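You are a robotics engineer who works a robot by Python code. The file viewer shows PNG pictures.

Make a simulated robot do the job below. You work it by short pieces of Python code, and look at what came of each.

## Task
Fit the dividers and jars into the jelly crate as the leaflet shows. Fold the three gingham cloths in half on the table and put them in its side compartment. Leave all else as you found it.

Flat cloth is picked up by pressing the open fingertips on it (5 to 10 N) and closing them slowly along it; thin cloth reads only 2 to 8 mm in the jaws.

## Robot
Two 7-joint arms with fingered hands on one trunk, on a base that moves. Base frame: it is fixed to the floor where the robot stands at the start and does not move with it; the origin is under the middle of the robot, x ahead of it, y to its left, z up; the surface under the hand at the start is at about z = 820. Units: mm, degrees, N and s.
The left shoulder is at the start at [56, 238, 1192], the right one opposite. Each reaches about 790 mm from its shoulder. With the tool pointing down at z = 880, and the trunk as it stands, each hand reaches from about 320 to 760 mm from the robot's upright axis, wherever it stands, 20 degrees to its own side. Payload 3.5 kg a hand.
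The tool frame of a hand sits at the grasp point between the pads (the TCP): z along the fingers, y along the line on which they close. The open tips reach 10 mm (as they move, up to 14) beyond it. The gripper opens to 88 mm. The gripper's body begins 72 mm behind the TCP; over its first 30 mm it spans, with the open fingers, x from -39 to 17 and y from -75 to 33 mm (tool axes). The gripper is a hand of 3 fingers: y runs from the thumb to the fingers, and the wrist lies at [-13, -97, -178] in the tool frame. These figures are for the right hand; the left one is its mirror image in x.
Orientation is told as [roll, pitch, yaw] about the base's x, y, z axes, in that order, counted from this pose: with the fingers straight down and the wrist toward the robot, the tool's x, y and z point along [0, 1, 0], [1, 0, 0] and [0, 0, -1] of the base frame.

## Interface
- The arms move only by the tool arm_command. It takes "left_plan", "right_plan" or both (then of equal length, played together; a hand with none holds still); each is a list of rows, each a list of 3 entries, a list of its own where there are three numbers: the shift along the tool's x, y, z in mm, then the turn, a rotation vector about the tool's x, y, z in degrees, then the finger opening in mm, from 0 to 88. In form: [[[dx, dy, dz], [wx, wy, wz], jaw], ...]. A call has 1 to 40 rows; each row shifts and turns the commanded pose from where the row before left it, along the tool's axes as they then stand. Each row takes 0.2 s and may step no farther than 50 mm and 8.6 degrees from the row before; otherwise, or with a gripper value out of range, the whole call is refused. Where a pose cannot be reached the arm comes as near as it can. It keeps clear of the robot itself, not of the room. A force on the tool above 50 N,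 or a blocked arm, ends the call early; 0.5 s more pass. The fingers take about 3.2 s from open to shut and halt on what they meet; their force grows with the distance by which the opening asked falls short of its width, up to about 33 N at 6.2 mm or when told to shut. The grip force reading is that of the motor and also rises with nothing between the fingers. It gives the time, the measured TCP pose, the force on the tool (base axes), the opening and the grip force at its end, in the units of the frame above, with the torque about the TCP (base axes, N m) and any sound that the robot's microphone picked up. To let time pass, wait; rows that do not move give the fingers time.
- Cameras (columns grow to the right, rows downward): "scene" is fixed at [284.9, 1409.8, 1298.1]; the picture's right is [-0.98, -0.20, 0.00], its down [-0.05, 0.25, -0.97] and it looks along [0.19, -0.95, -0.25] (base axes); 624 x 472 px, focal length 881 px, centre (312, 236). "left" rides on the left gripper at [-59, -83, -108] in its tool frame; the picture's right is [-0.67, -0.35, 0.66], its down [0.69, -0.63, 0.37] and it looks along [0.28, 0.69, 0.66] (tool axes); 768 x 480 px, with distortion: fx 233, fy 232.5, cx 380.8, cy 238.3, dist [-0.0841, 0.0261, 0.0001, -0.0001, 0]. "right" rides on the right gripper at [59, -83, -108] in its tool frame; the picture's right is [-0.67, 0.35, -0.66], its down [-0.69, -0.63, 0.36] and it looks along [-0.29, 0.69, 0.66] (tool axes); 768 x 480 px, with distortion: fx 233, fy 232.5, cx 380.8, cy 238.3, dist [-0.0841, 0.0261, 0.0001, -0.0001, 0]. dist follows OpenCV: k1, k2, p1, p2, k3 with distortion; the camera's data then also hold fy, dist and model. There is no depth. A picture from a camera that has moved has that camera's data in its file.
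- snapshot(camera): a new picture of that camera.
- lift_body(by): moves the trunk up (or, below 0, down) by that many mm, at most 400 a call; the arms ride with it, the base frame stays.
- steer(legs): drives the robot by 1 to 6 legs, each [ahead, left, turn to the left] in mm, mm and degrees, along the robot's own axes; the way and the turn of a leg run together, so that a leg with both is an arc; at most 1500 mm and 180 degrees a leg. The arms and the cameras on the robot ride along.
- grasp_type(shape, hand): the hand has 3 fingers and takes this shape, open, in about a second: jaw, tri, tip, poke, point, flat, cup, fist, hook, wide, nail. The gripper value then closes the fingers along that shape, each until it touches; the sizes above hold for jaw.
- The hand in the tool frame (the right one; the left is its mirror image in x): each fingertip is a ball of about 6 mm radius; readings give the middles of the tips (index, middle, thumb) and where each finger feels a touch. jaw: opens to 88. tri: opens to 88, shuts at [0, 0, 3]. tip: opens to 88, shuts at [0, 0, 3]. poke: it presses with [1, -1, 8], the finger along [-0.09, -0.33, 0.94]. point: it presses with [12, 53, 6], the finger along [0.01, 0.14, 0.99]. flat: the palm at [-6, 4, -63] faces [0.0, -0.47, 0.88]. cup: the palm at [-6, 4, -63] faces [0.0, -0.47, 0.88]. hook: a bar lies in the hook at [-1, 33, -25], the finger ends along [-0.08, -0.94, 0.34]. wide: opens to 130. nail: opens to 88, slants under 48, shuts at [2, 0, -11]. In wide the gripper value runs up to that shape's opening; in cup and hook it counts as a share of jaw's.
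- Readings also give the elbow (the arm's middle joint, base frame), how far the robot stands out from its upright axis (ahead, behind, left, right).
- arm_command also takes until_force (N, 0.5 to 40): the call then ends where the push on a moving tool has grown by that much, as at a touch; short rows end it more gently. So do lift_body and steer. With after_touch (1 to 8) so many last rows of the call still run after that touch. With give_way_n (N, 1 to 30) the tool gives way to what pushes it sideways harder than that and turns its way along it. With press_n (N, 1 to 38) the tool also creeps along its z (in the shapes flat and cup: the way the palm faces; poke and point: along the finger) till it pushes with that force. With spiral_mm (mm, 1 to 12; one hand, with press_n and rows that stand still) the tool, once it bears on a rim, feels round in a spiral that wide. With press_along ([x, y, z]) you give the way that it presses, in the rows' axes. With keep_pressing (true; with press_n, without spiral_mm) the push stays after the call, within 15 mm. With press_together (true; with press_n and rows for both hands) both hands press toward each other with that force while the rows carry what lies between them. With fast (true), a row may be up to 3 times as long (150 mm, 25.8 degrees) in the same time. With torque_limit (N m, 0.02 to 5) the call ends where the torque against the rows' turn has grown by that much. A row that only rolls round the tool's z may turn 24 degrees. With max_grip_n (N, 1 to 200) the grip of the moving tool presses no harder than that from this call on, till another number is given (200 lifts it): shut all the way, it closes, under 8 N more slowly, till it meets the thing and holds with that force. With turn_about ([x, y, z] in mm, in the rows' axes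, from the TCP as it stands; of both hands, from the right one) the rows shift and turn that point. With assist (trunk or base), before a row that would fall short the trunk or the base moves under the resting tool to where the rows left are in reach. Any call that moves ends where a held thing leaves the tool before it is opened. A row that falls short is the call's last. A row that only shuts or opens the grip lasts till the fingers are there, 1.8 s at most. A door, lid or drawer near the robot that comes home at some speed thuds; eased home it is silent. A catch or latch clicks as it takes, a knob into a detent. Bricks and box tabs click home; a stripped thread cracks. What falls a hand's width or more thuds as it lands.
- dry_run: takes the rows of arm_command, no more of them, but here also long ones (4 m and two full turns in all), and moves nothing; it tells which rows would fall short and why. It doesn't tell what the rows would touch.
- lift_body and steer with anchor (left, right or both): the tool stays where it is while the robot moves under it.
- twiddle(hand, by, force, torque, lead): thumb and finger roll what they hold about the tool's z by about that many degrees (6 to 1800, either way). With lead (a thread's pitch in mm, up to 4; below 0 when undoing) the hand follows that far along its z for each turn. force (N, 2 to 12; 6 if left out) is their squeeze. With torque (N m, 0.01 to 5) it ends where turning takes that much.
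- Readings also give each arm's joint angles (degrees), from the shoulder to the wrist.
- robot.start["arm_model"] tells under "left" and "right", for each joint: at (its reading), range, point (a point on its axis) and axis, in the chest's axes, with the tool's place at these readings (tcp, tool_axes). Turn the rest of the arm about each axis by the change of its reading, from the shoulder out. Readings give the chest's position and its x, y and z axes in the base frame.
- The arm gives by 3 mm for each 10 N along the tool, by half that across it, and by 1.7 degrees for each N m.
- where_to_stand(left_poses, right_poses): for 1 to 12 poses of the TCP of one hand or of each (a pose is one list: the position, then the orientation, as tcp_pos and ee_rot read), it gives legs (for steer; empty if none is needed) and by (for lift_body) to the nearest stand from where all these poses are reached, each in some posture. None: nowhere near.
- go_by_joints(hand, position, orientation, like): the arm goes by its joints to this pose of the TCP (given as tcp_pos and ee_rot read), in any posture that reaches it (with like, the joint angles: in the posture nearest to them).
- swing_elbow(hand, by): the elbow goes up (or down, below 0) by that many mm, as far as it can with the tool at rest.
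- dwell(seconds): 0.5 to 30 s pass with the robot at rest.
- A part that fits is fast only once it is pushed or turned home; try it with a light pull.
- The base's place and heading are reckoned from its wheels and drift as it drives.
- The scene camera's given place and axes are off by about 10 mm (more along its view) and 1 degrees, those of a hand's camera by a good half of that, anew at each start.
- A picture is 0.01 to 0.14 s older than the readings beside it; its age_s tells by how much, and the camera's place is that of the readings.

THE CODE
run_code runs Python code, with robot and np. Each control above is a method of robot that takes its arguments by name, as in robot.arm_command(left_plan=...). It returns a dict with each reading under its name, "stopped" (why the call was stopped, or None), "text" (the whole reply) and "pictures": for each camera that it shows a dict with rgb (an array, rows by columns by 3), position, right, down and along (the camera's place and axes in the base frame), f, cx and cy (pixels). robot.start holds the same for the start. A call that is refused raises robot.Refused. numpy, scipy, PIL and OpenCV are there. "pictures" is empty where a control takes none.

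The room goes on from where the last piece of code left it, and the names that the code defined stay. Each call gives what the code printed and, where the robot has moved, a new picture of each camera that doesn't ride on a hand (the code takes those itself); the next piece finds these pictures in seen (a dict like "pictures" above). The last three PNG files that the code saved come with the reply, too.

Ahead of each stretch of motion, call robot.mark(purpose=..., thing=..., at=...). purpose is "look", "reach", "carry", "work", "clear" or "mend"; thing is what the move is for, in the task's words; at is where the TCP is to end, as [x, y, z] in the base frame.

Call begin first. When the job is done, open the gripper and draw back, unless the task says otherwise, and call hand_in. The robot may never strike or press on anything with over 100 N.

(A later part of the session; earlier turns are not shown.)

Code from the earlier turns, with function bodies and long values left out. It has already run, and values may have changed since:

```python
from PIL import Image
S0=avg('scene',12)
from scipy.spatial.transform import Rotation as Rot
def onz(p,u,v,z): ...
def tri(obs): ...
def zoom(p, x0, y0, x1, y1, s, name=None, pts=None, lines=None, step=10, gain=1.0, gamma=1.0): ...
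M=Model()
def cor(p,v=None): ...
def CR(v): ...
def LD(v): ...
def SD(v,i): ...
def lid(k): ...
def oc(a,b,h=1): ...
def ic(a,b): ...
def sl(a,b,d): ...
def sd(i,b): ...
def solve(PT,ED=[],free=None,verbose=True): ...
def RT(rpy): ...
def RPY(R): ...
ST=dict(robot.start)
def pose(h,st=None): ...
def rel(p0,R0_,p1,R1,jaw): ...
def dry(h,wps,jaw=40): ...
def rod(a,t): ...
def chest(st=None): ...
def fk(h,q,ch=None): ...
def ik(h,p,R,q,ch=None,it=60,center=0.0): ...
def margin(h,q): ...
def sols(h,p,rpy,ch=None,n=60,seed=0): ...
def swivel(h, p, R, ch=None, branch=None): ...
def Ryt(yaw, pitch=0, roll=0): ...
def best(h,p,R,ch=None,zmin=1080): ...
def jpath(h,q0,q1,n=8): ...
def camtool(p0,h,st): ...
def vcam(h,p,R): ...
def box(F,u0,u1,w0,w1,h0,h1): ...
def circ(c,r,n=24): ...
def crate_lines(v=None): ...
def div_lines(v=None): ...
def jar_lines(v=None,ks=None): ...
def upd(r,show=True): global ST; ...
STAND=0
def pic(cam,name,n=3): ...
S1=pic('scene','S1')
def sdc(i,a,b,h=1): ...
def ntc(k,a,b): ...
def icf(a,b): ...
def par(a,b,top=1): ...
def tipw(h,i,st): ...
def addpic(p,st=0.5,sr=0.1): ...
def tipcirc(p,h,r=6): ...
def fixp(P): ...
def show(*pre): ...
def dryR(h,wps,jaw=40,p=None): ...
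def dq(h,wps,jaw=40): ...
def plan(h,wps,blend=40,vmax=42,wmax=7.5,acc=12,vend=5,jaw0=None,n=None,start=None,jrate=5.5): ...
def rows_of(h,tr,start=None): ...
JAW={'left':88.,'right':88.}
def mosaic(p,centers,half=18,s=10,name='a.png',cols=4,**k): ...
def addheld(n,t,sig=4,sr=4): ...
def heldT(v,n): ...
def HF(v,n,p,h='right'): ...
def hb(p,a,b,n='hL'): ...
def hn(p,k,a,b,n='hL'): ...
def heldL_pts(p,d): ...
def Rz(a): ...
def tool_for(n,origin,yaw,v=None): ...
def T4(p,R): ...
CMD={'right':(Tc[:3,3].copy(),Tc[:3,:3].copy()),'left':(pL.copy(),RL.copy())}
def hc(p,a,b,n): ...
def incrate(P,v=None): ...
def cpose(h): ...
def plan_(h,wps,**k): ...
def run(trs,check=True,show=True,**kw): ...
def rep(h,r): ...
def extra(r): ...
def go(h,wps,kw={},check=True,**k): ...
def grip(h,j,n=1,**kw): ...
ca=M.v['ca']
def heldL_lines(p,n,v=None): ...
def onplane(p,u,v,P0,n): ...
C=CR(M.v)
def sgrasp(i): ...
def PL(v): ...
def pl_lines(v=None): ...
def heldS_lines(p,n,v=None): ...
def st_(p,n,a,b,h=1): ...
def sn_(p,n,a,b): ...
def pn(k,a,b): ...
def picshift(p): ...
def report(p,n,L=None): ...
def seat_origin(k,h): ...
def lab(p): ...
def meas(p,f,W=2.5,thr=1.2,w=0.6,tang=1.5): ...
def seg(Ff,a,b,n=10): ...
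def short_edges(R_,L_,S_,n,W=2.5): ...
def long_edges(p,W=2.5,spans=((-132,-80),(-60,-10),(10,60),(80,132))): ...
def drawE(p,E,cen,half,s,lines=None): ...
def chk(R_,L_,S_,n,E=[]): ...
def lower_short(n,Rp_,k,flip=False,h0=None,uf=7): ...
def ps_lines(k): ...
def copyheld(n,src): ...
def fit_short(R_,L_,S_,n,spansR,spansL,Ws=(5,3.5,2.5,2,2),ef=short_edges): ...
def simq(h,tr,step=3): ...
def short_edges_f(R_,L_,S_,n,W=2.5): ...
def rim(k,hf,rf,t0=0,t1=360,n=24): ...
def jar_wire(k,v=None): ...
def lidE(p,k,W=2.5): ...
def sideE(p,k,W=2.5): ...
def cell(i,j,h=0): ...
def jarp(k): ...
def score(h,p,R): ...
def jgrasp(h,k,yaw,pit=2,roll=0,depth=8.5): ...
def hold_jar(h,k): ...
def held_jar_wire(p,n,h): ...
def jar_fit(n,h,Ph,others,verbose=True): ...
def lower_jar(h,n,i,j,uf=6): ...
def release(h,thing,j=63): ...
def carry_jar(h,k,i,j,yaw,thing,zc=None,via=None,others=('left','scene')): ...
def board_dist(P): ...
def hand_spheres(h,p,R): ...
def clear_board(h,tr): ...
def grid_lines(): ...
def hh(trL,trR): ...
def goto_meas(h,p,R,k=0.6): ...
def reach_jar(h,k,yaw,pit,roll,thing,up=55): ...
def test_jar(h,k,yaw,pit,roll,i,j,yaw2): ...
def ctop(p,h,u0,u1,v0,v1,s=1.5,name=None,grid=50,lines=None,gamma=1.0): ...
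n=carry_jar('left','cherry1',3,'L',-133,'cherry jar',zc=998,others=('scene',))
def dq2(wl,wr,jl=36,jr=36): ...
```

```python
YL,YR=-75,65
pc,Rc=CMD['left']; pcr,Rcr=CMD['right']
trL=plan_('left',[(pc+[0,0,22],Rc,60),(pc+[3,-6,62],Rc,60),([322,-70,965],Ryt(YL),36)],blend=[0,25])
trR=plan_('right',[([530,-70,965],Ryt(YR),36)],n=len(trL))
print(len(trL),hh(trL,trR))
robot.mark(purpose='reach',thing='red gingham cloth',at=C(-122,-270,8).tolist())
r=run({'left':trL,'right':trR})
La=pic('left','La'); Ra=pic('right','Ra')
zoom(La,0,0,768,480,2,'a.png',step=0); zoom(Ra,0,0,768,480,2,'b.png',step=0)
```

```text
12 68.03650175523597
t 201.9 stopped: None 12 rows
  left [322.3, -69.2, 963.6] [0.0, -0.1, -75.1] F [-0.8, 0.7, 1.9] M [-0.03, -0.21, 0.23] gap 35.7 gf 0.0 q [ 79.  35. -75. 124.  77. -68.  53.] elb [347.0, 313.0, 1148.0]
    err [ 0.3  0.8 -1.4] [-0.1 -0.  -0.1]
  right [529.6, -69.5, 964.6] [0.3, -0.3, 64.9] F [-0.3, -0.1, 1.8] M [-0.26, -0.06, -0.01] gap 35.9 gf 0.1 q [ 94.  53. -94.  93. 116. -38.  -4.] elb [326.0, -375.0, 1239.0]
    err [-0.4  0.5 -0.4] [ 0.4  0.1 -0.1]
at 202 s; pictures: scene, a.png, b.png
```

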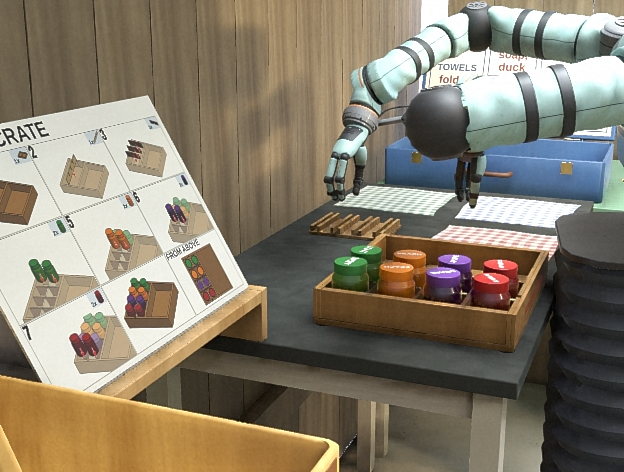

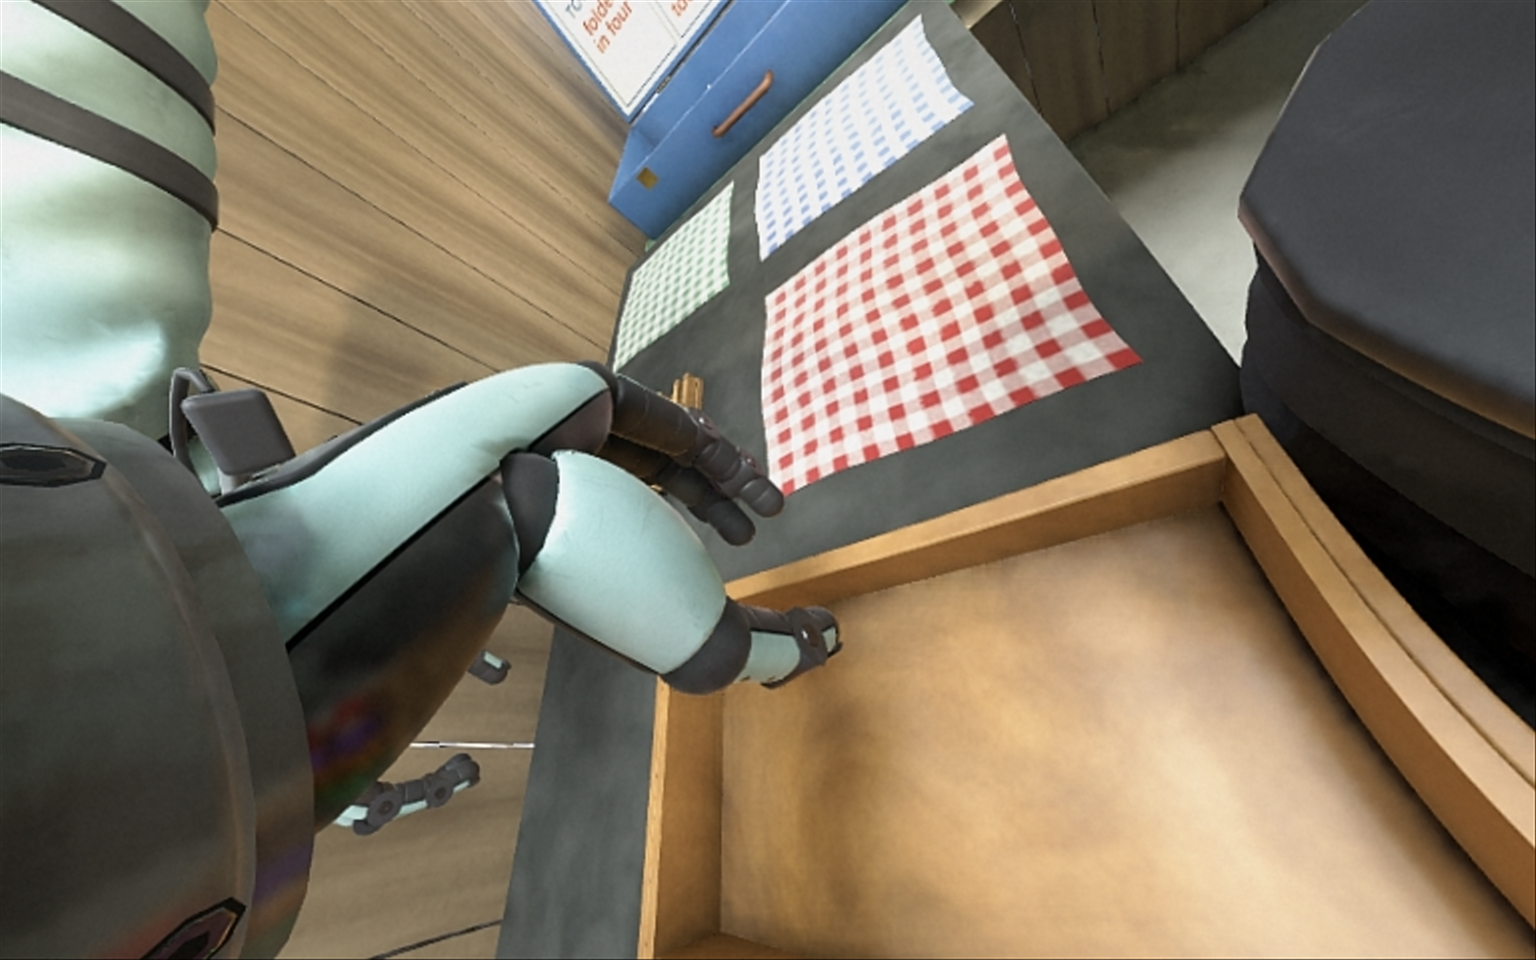

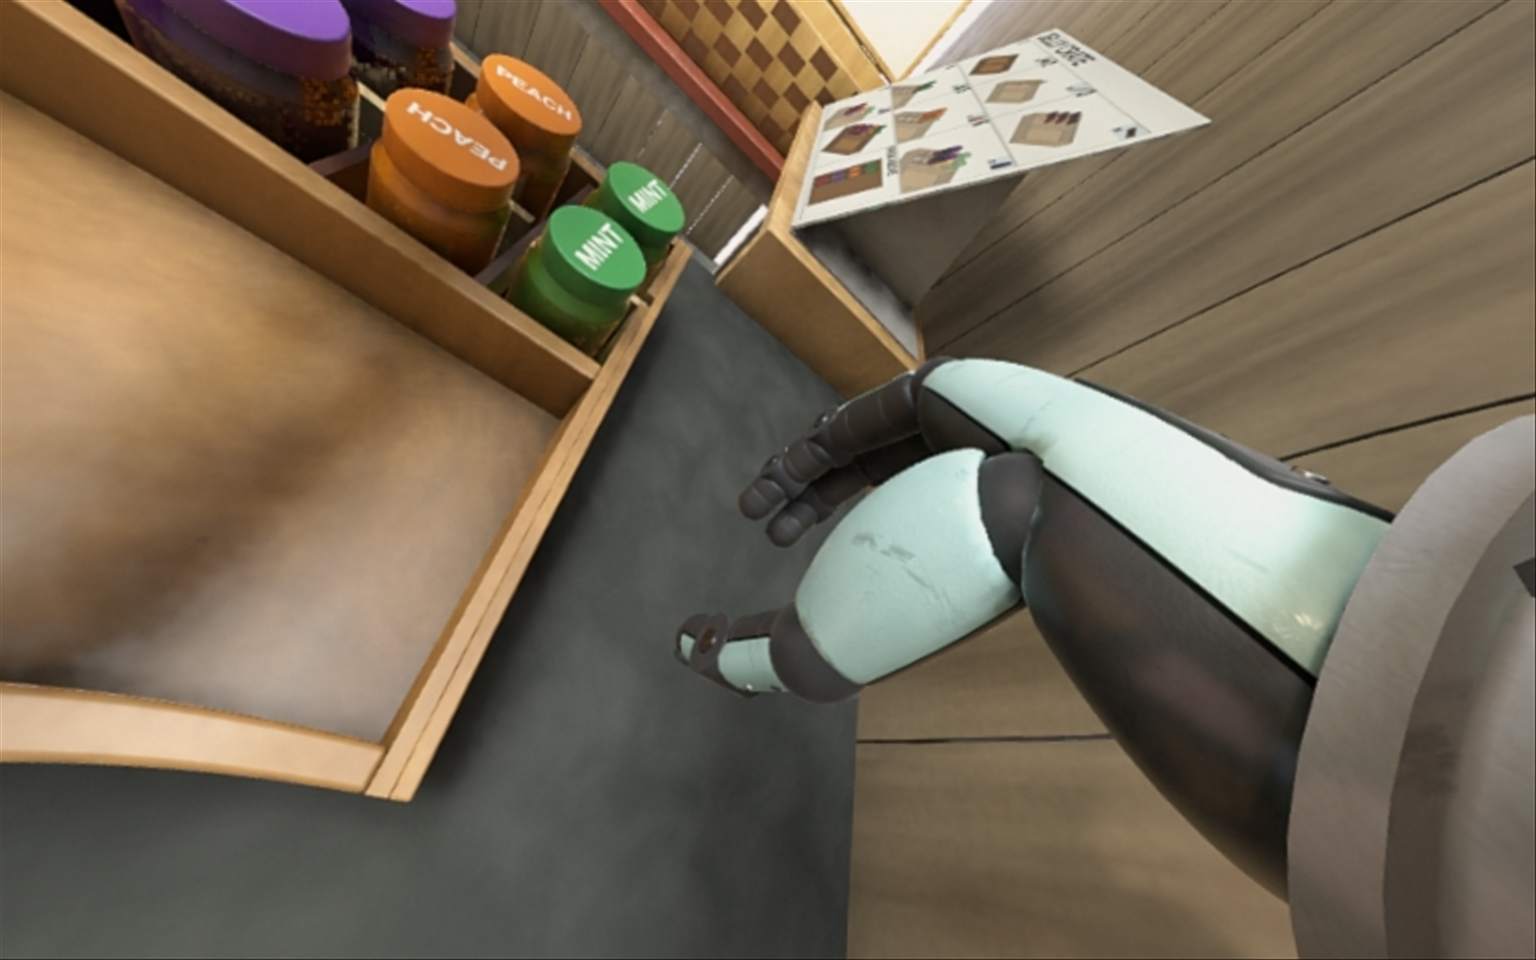

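```python
c=cor(La)
for uv in [(533,72),(580,44),(620,18)]: print('counter foot',incrate(onz(c,*uv,0)))
for uv in [(620,105),(622,175),(650,162),(655,28)]: print('column',incrate(onz(c,*uv,925)))
ctop(La,1,-200,450,-900,-150,1.8,'a.png')
LK=La
print('suitcase',[incrate(tri(o)[0]) for o in ([(c,304.5,101),(cor(S1),385,150)],[(c,314,61),(cor(S0),419,128)])])
b0=np.array(ST['robot x, y, heading']); tgt=C(-440,-195,0)[:2]; d=tgt-b0[:2]; al=(Rz(5.1)@np.r_[d,0])[:2]; print(tgt,al)
```

```text
counter foot [ -408.  -1560.4  -821.1]
counter foot [ -626.4 -1538.9  -821.1]
counter foot [ -770.9 -1531.2  -821.1]
column [-158.6 -206.4  103.9]
column [-140.4 -162.7  103.9]
column [-151.2 -164.1  103.9]
column [-189.1 -247.4  103.9]
suitcase [array([ 370. , -897.9,   79.1]), array([  344.7, -1142.6,   102.1])]
[-108.5  -57.2] [-101.9  -64.5]
at 202 s; pictures: a.png
```

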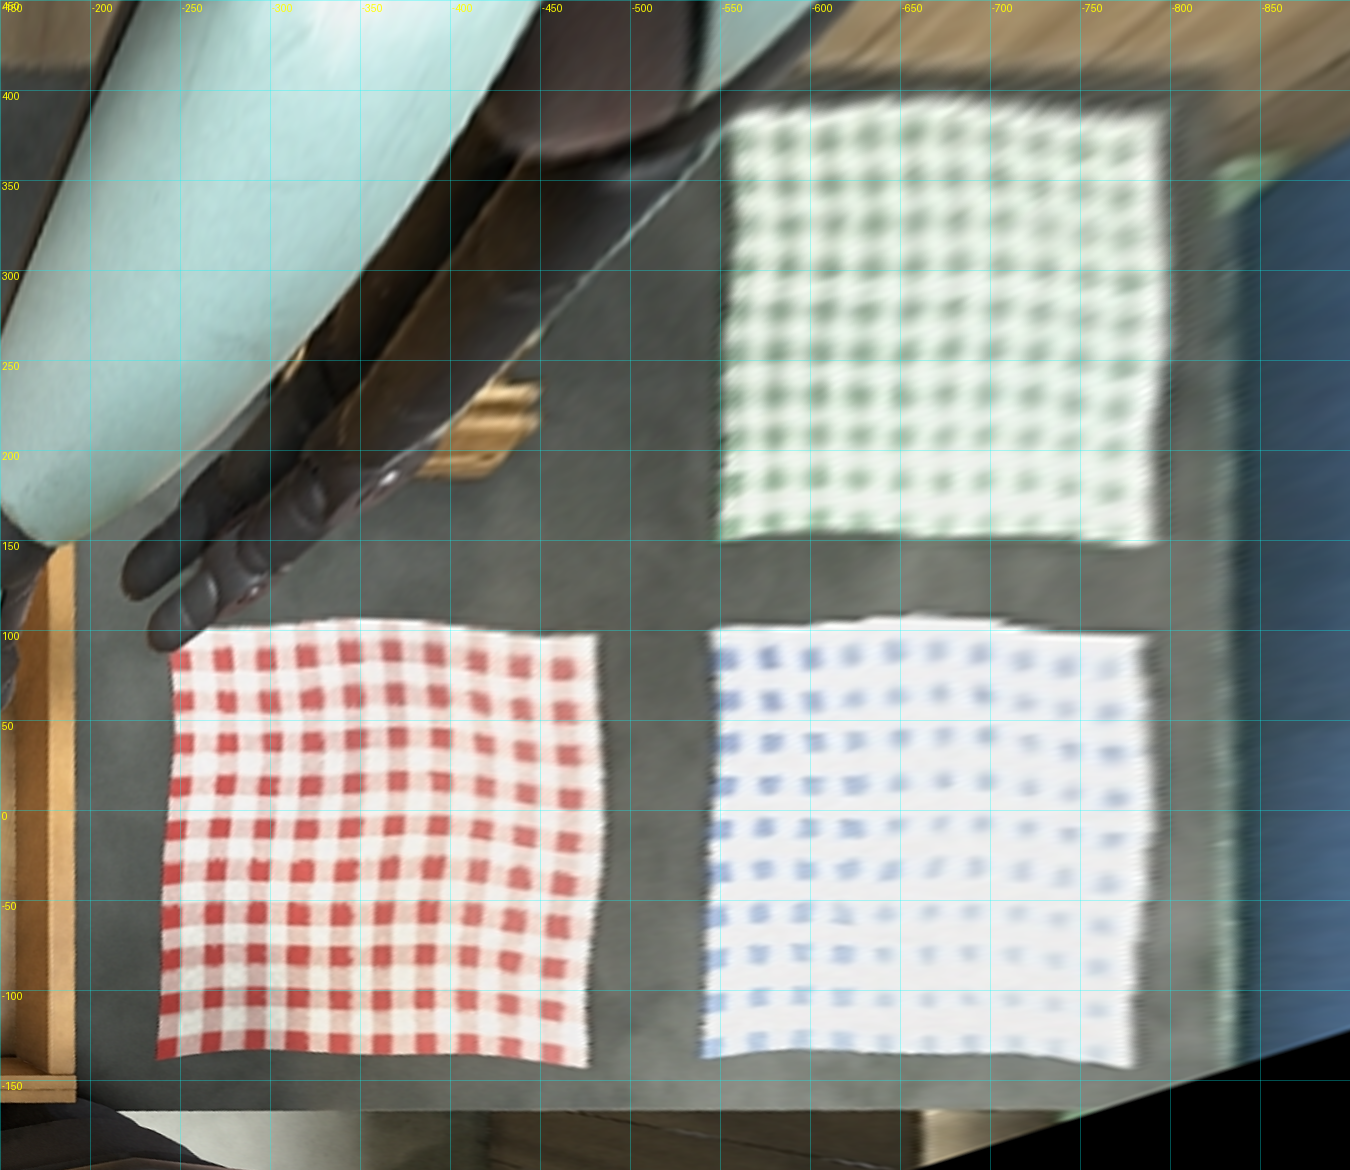

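```python
def Tb(b): return T4(np.array([b[0],b[1],0.]),Rz(b[2]))
def drive(legs,**kw):
    global STAND
    b0=ST['robot x, y, heading']; r=upd(robot.steer(legs=legs,**kw),False); b1=ST['robot x, y, heading']
    print('t',r['time'],r['stopped'],'base',b1,incrate([b1[0],b1[1],821])[:2],r['stands out']); extra(r)
    D=Tb(b1)@np.linalg.inv(Tb(b0))
    for h in CMD:
        T=D@T4(*CMD[h]); p,R=pose(h); rep(h,r); print('   cmd-meas',T[:3,3]-p,np.degrees(Rot.from_matrix(T[:3,:3]@R.T).as_rotvec()).round(2))
        CMD[h]=(T[:3,3].copy(),T[:3,:3].copy()) if np.linalg.norm(T[:3,3]-p)<3 else (p,R)
    STAND+=1
    for a,s_ in (('x',8),('y',8),('a',1.0)): M.add(f'st{STAND}_{a}',0,s_)
    BASE[STAND]=np.array([b1[0],b1[1],0.])
    if STAND>1:
        o0=BASE[STAND-1]; k=STAND-1; Rs=Rz(M.v[f'st{k}_a']); o=BASE[STAND]
        d=o0+Rs@(o-o0)+[M.v[f'st{k}_x'],M.v[f'st{k}_y'],0]-o
        M.add(f'st{STAND}_x',d[0],8); M.add(f'st{STAND}_y',d[1],8); M.add(f'st{STAND}_a',M.v[f'st{k}_a'],1.0)
    return r
BASE={}
_pic=pic
def pic(cam,name,n=3):
    p=_pic(cam,name,n)
    if STAND: p['base']=BASE[STAND]
    return p
robot.mark(purpose='reach',thing='red gingham cloth',at=C(-122,-270,8).tolist())
r=drive([[float(al[0]),float(al[1]),-10.2]])
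La=pic('left','La1'); Ra=pic('right','Ra1'); Sa=pic('scene','Sa1')
RED=[C(-139,-237,1),C(102,-245,1),C(98,-483,1),C(-143,-478,1),C(-139,-237,1)]
zoom(cor(La),0,0,768,480,2,'a.png',step=20,lines=[RED]+crate_lines()); zoom(cor(Ra),0,0,768,480,2,'b.png',step=20,lines=[RED]+crate_lines())
```

```text
t 203.6 None base [-109.5, -53.4, -10.4] [-441.7 -191.3] [570.0, 260.0, 370.0, 450.0]
  right [398.5, -217.9, 966.0] [0.2, -0.4, 54.5] F [0.7, 0.4, 0.2] M [-0.17, 0.2, -0.07] gap 35.9 gf 0.0 q [ 94.  53. -95.  93. 116. -38.  -3.] elb [146.0, -480.0, 1239.0]
   cmd-meas [ 2.3  1.7 -1. ] [-0.4  0.1  0.1]
  left [194.5, -180.2, 964.5] [0.2, 0.2, -85.4] F [-0.5, 0.4, 0.1] M [-0.1, -0.01, 0.1] gap 35.7 gf 0.1 q [ 80.  35. -75. 124.  78. -69.  54.] elb [291.0, 191.0, 1149.0]
   cmd-meas [1.7 1.6 0.5] [-0.2  0.2  0. ]
at 204 s; pictures: scene, a.png, b.png
```

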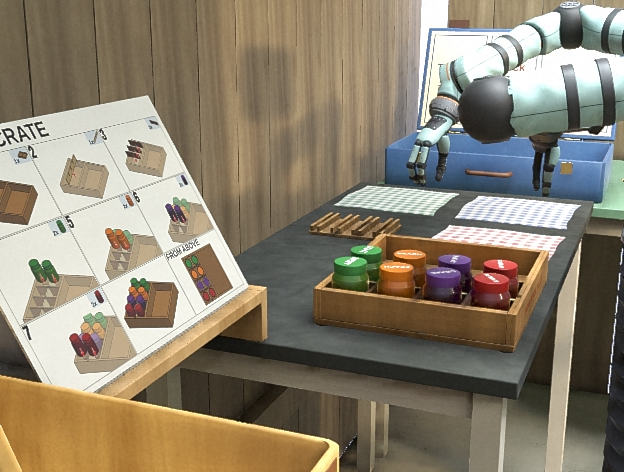

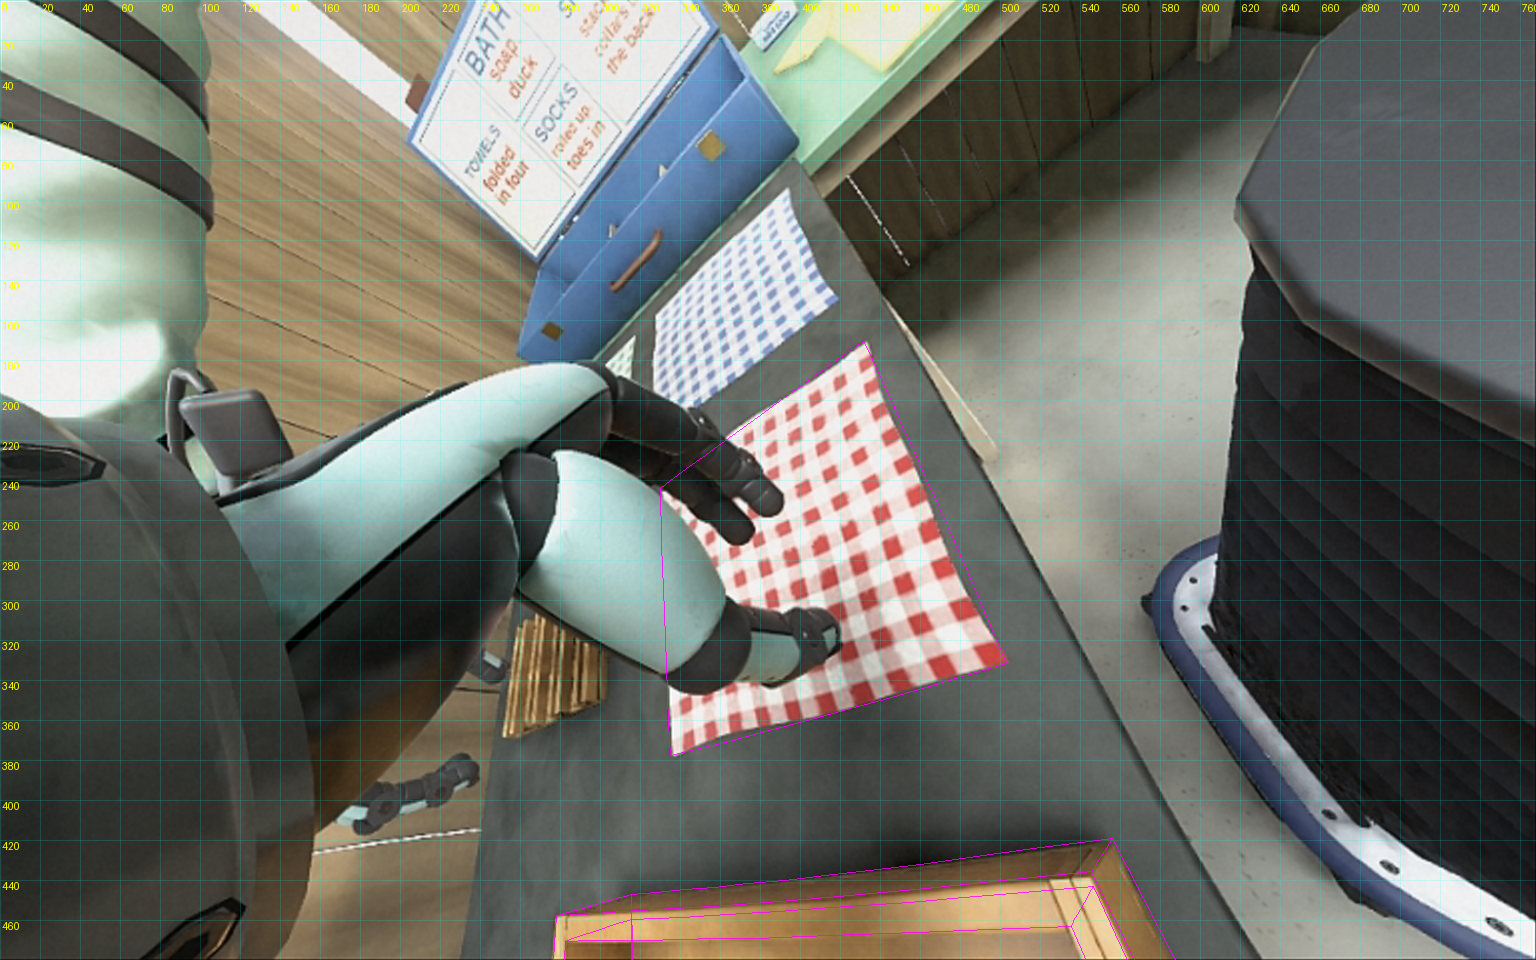

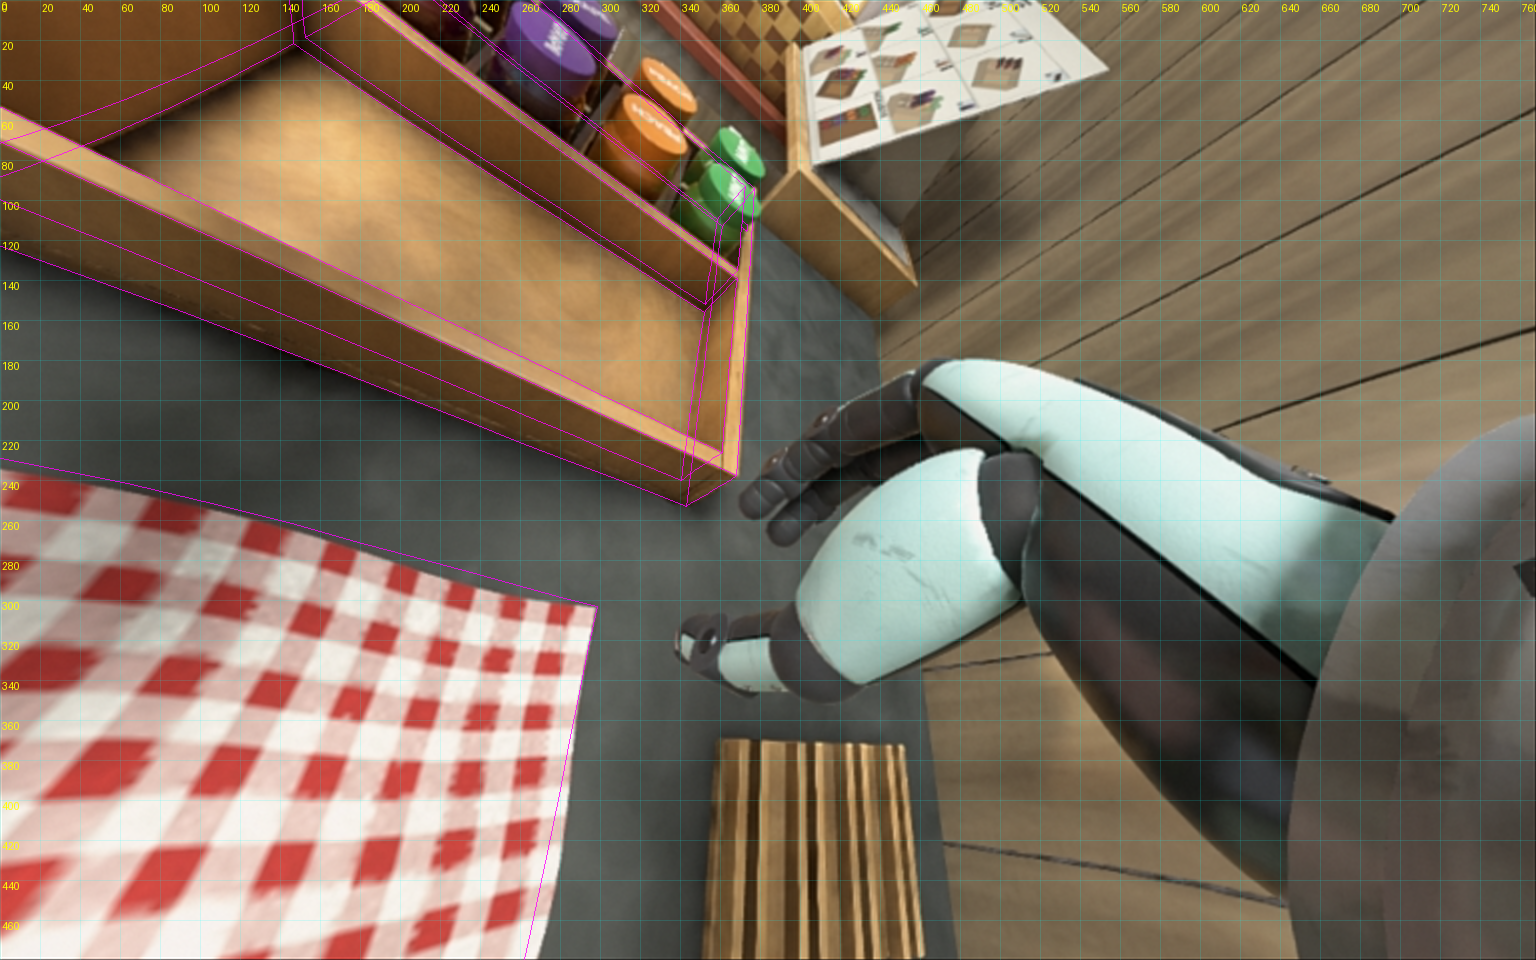

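```python
print('leg foot',incrate(onz(cor(La),496,231,0)),'base corner',incrate(onz(cor(La),575,298,60)))
for h in CMD: CMD[h]=pose(h)
def sttf():
    if not STAND: return np.eye(4)
    o=BASE[STAND]; k=STAND; Rs=Rz(M.v[f'st{k}_a']); return T4(o-Rs@o+[M.v[f'st{k}_x'],M.v[f'st{k}_y'],0],Rs)   # told -> true
def W_(u,v,h): return (np.linalg.inv(sttf())@np.r_[C(u,v,h),1])[:3]
def WR(yaw,pit=0,roll=0): return sttf()[:3,:3].T@Ryt(ca+yaw,pit,roll)
def uvh(p): return incrate((sttf()@np.r_[p,1])[:3])
def tips(h): return np.array([uvh(tipw(h,i,ST)) for i in range(3)])
def both(wl,wr,kw={},check=True,**k):
    n=max(len(plan_('left',wl,**k)),len(plan_('right',wr,**k))) if 'n' not in k else k.pop('n')
    a=plan_('left',wl,n=n,**k); b=plan_('right',wr,n=n,**k)
    r=run({'left':a,'right':b},check=check,**kw); print('  uvh',uvh(pose('left')[0]),uvh(pose('right')[0])); return r
def still(n,**kw):
    r=run({h:[(*CMD[h],JAW[h])]*n for h in ('left','right')},check=False,**kw); print('  uvh',uvh(pose('left')[0]),uvh(pose('right')[0])); return r
def look(box=None,s=2.2,tag=''):
    global La,Ra,Sa
    La=pic('left','La'+tag); Ra=pic('right','Ra'+tag); Sa=pic('scene','Sa'+tag)
    im=Image.new('RGB',(1560,900))
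    im.paste(zoom(La,250,30,640,480,2,step=0),(0,0)); im.paste(zoom(Ra,100,30,490,480,2,step=0),(780,0)); im.save('a.png')
    zoom(Sa,380,160,610,300,6,'b.png',step=0)
YL,YR=-80,75
RL_,RR_=WR(YL,1),WR(YR,1)
a=(-121,-268); b=(76,-276)
robot.mark(purpose='reach',thing='red gingham cloth',at=W_(*a,9).tolist())
r=both([(W_(*a,50),RL_,36),(W_(*a,13),RL_,36)],[(W_(*b,50),RR_,36),(W_(*b,13),RR_,36)],blend=20)
print(tips('left'),tips('right'))
r=still(4,press_n=7); print(tips('left'),tips('right'))
look()
```

```text
leg foot [-126.5 -785.8 -821.1] base corner [-243.4 -379.1 -761.1]
t 205.2 stopped: None 6 rows
  left [194.3, -184.2, 833.1] [0.0, -1.1, -90.4] F [-0.9, 0.6, 2.4] M [-0.1, -0.15, 0.25] gap 35.7 gf 0.2 q [ 63.  29. -82. 111.  60. -55.  36.] elb [258.0, 196.0, 1057.0]
    err [ 1.9  1.5 -1.1] [-0.1  0.  -0.2]
  right [387.5, -227.4, 833.0] [0.0, -0.9, 64.6] F [1.3, -0.6, 1.3] M [-0.04, 0.08, 0.22] gap 35.9 gf 0.1 q [ 74.  45. -88.  81. 118. -37. -31.] elb [144.0, -474.0, 1137.0]
    err [ 2.6  1.2 -1.2] [-0.1  0.  -0.2]
  uvh [-119.5 -266.1   12. ] [  78.3 -274.3   11.9]
[[-120.4 -290.5    8.5]
 [-106.5 -286.9   10. ]
 [-123.5 -242.4    9.2]] [[  80.8 -249.4    8.8]
 [  93.2 -253.6    8.1]
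 [  71.8 -298.6    8.4]]
t 206.2 stopped: None 4 rows
  left [194.2, -184.2, 830.0] [0.1, -1.1, -90.3] F [1.0, 0.1, 5.4] M [0.0, -0.07, 0.08] gap 35.7 gf 0.1 q [ 63.  29. -83. 111.  60. -55.  36.] elb [257.0, 195.0, 1055.0]
    err [ 1.8  1.5 -4.2] [-0.1 -0.1 -0.1]
  right [387.0, -227.2, 830.1] [-0.1, -0.8, 64.6] F [1.6, -1.0, 6.9] M [-0.15, 0.25, 0.08] gap 36.3 gf 0.0 q [ 74.  45. -88.  80. 118. -37. -31.] elb [144.0, -473.0, 1134.0]
    err [ 2.1  1.4 -4.1] [-0.2 -0.  -0.2]
  uvh [-119.6 -266.1    8.9] [  77.7 -274.2    9. ]
[[-120.4 -290.5    5.4]
 [-106.5 -286.9    6.9]
 [-123.7 -242.4    6.1]] [[  80.2 -249.3    5.8]
 [  92.7 -253.5    5.2]
 [  70.9 -298.3    6.6]]
at 206 s; pictures: scene, a.png, b.png
```

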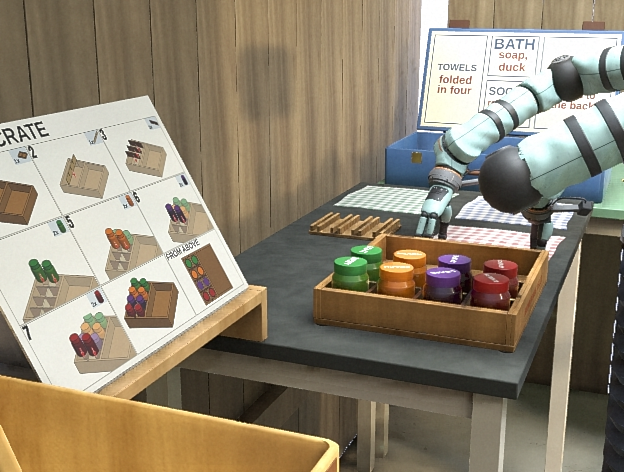

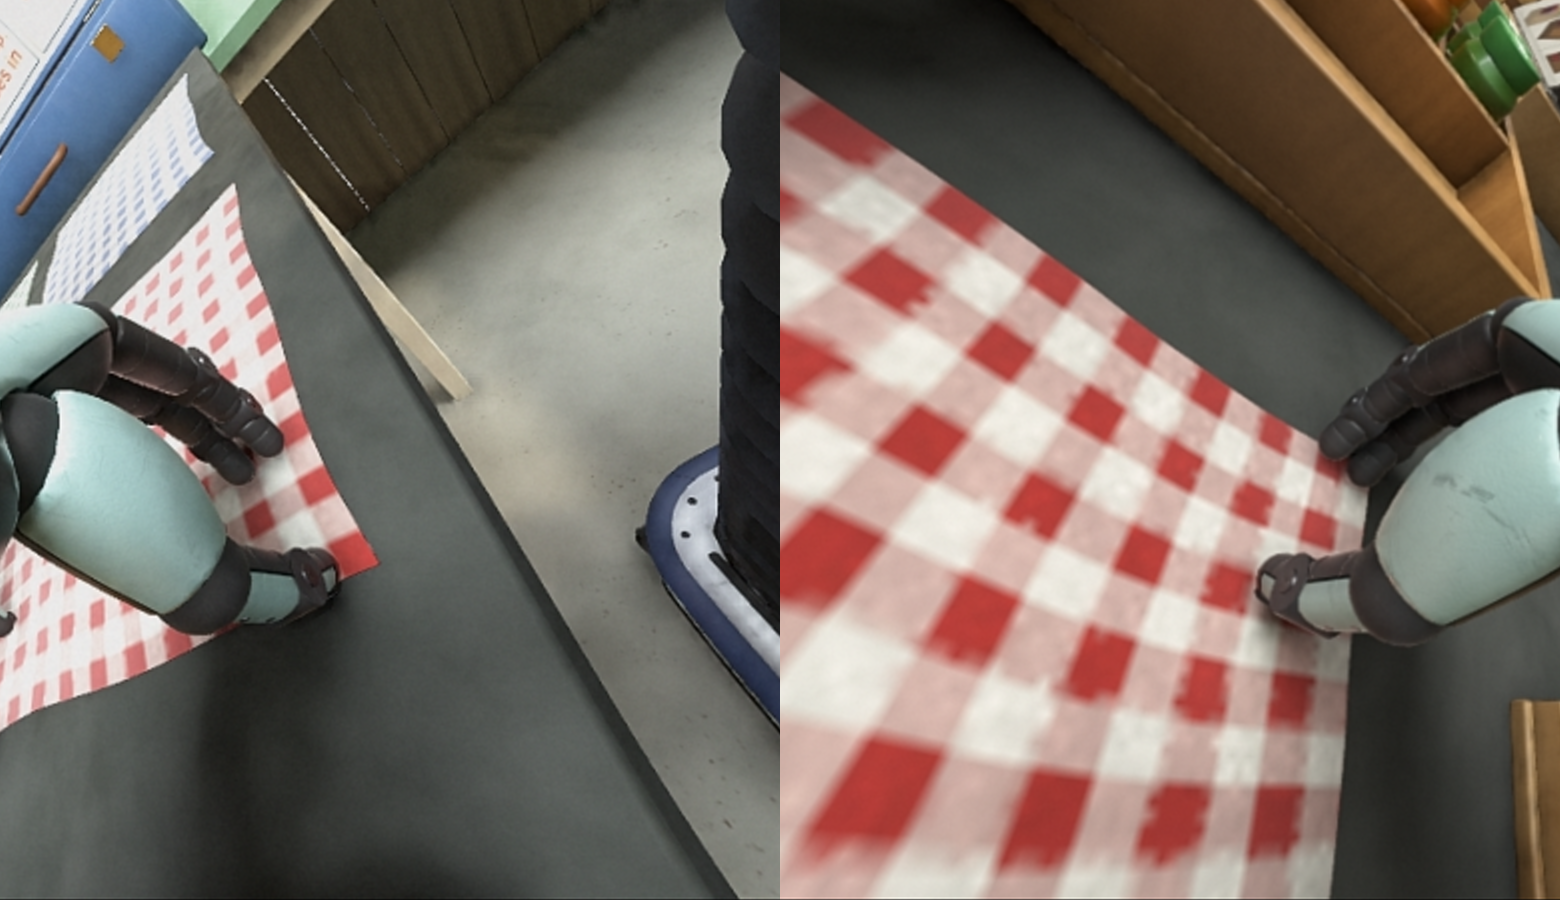

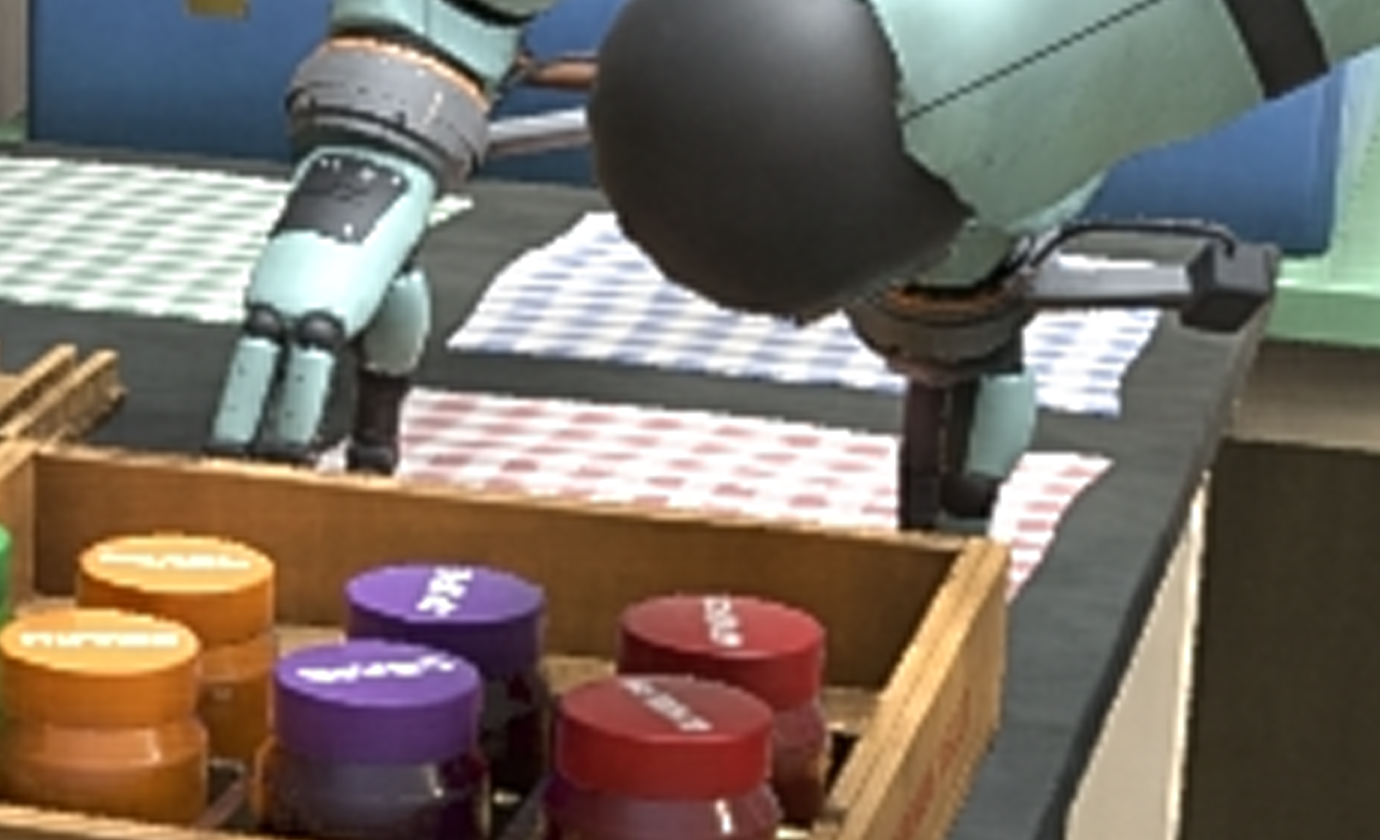

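```python
def pinch(signs,j0=36,step=4,press=7,frac=0.5,gn=25):
    plans={}
    js=list(np.arange(j0-step,0,-step))+[0,0,0]
    for h,sg in signs.items():
        rows=[]; prev=j0; R=CMD[h][1]; d=R[:,1].copy(); d[2]=0; d=R.T@(d/np.linalg.norm(d))
        for j in js:
            rows.append([list(map(float,d*sg*frac*(prev-j))),[0,0,0],float(j)]); prev=j
        plans[h+'_plan']=rows
    r=upd(robot.arm_command(**plans,press_n=press,max_grip_n=gn),False); print('t',r['time'],r['stopped'])
    for h in signs: JAW[h]=0; CMD[h]=pose(h); rep(h,r); print('   ',uvh(pose(h)[0]),r[h+'_fingertips'])
    extra(r); return r
robot.mark(purpose='work',thing='red gingham cloth',at=W_(-121,-440,14).tolist())
r=pinch(dict(left=1,right=-1))
look()
```

```text
t 207.3 stopped in row 3 (right hand): the held thing left the tool; the commanded pose is now the measured one
  left [193.7, -187.5, 829.2] [0.1, -1.2, -90.3] F [0.0, 0.4, 4.0] M [-0.1, -0.04, 0.19] gap 13.4 gf 20.5 q [ 63.  28. -83. 110.  60. -55.  36.] elb [257.0, 192.0, 1054.0]
    [-119.5 -269.5    8.1] [[-4.9, 9.3, 2.5], [8.7, 8.3, 0.3], [-0.4, -2.5, -2.4]]
  right [385.3, -229.9, 829.6] [-0.1, -1.0, 64.6] F [2.8, -0.8, 4.4] M [0.14, 0.36, 0.31] gap 20.6 gf 0.1 q [ 73.  45. -88.  81. 118. -36. -32.] elb [142.0, -476.0, 1134.0]
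    [  76.5 -277.2    8.5] [[5.2, 16.2, 2.8], [-8.5, 17.3, 3.0], [-0.9, -13.5, 1.5]]
  > stopped in row 3 (right hand): the held thing left the tool; the commanded pose is now the measured one
at 208 s; pictures: scene, a.png, b.png
```

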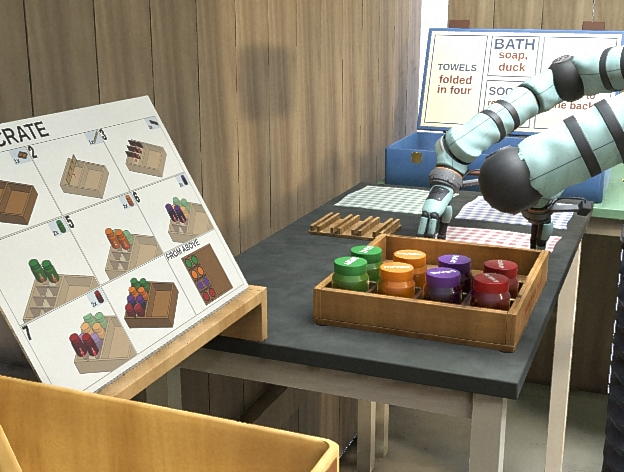

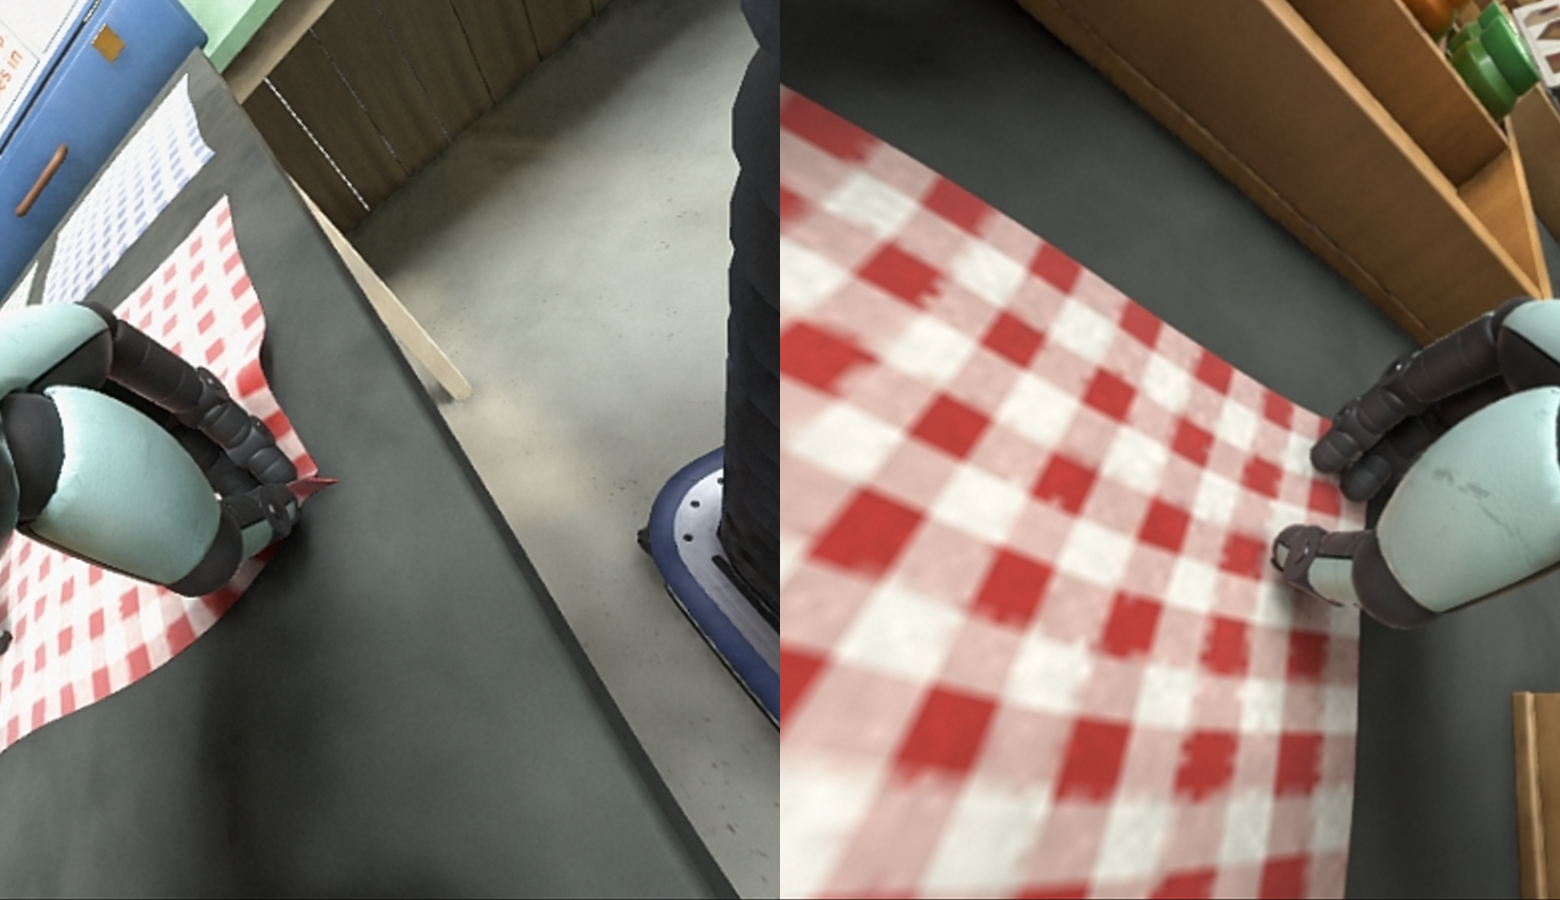

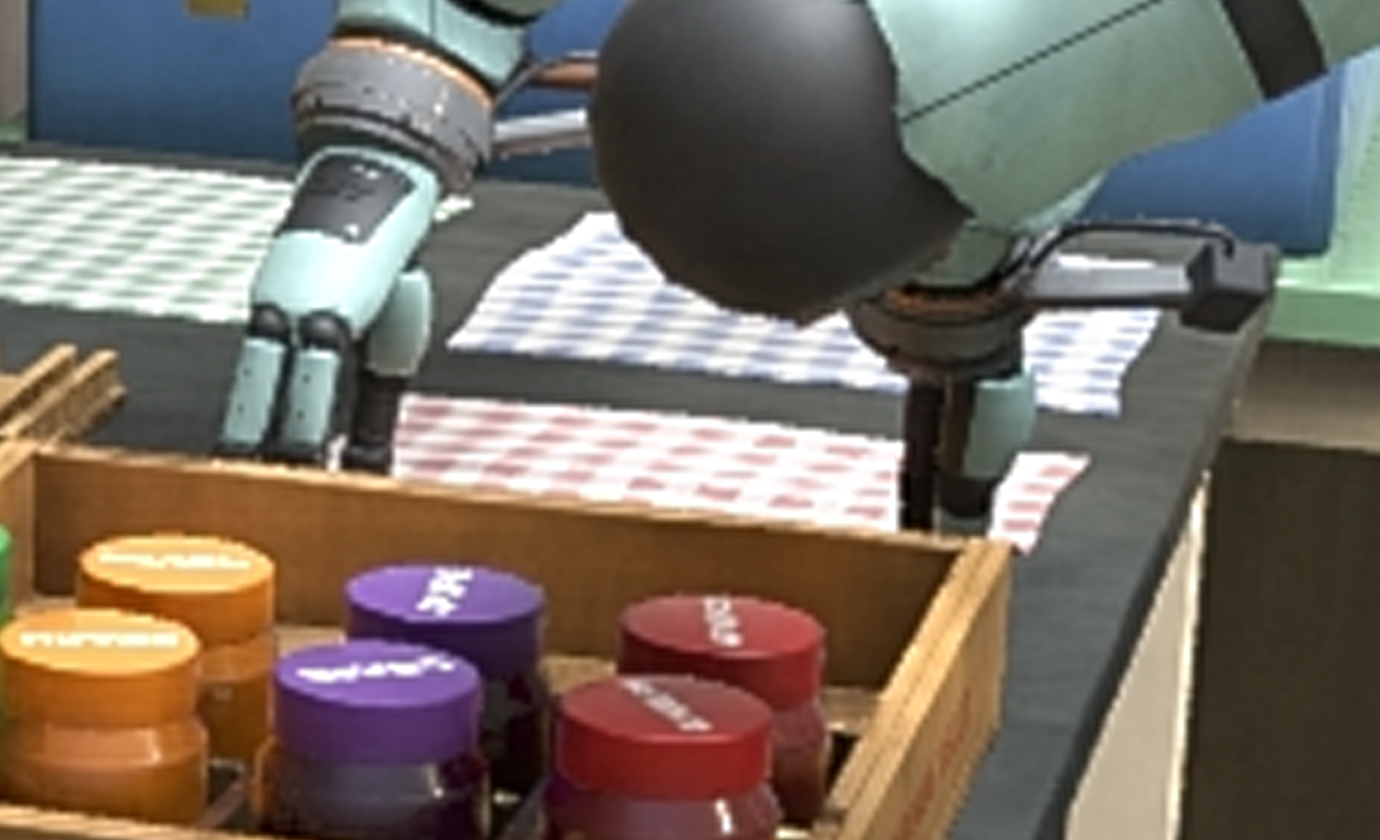

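```python
im=Image.new('RGB',(1560,900))
im.paste(zoom(La,320,170,450,320,6,step=10,gamma=0.7),(0,0)); im.paste(zoom(Ra,290,200,420,350,6,step=10,gamma=0.7),(780,0)); im.save('a.png')
im=Image.new('RGB',(1500,750)); im.paste(ctop(La,1,-170,130,-500,-200,2.5),(0,0)); im.paste(ctop(Ra,1,-170,130,-500,-200,2.5),(750,0)); im.save('b.png')
print(r['text'])
```

```text
time: 207.3
left_tcp_pos: [193.7, -187.5, 829.2]
left_ee_rot: [0.1, -1.2, -90.3]
left_ft_force: [0.0, 0.4, 4.0]
left_moment: [-0.1, -0.04, 0.19]
left_finger_gap: 13.4
left_gripper_force: 20.5
left_shape: jaw
left_fingertips: [[-4.9, 9.3, 2.5], [8.7, 8.3, 0.3], [-0.4, -2.5, -2.4]]
left_joint angles: [62.8, 28.5, -82.6, 110.0, 59.9, -55.0, 35.5]
left_elbow: [257.0, 192.0, 1054.0]
right_tcp_pos: [385.3, -229.9, 829.6]
right_ee_rot: [-0.1, -1.0, 64.6]
right_ft_force: [2.8, -0.8, 4.4]
right_moment: [0.14, 0.36, 0.31]
right_finger_gap: 20.6
right_gripper_force: 0.1
right_shape: jaw
right_fingertips: [[5.2, 16.2, 2.8], [-8.5, 17.3, 3.0], [-0.9, -13.5, 1.5]]
right_joint angles: [73.1, 45.3, -88.2, 80.8, 118.3, -36.5, -31.7]
right_elbow: [142.0, -476.0, 1134.0]
left joints allow a turn about the tool's z of: [250.0, -90.0]
right joints allow a turn about the tool's z of: [10.0, -70.0]
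trunk travel left (down, up): [-267.0, 187.0]
robot x, y, heading: [-109.2, -53.3, -10.4]
stands out: [560.0, 260.0, 360.0, 450.0]
chest position: [-106.2, -53.7, 1191.8]
chest axes: [[0.9792, -0.1789, -0.0958], [0.1798, 0.9837, 0.0005], [0.0941, -0.0177, 0.9954]]
stopped in row 3 (right hand): the held thing left the tool; the commanded pose is now the measured one
at 208 s; pictures: a.png, b.png
```

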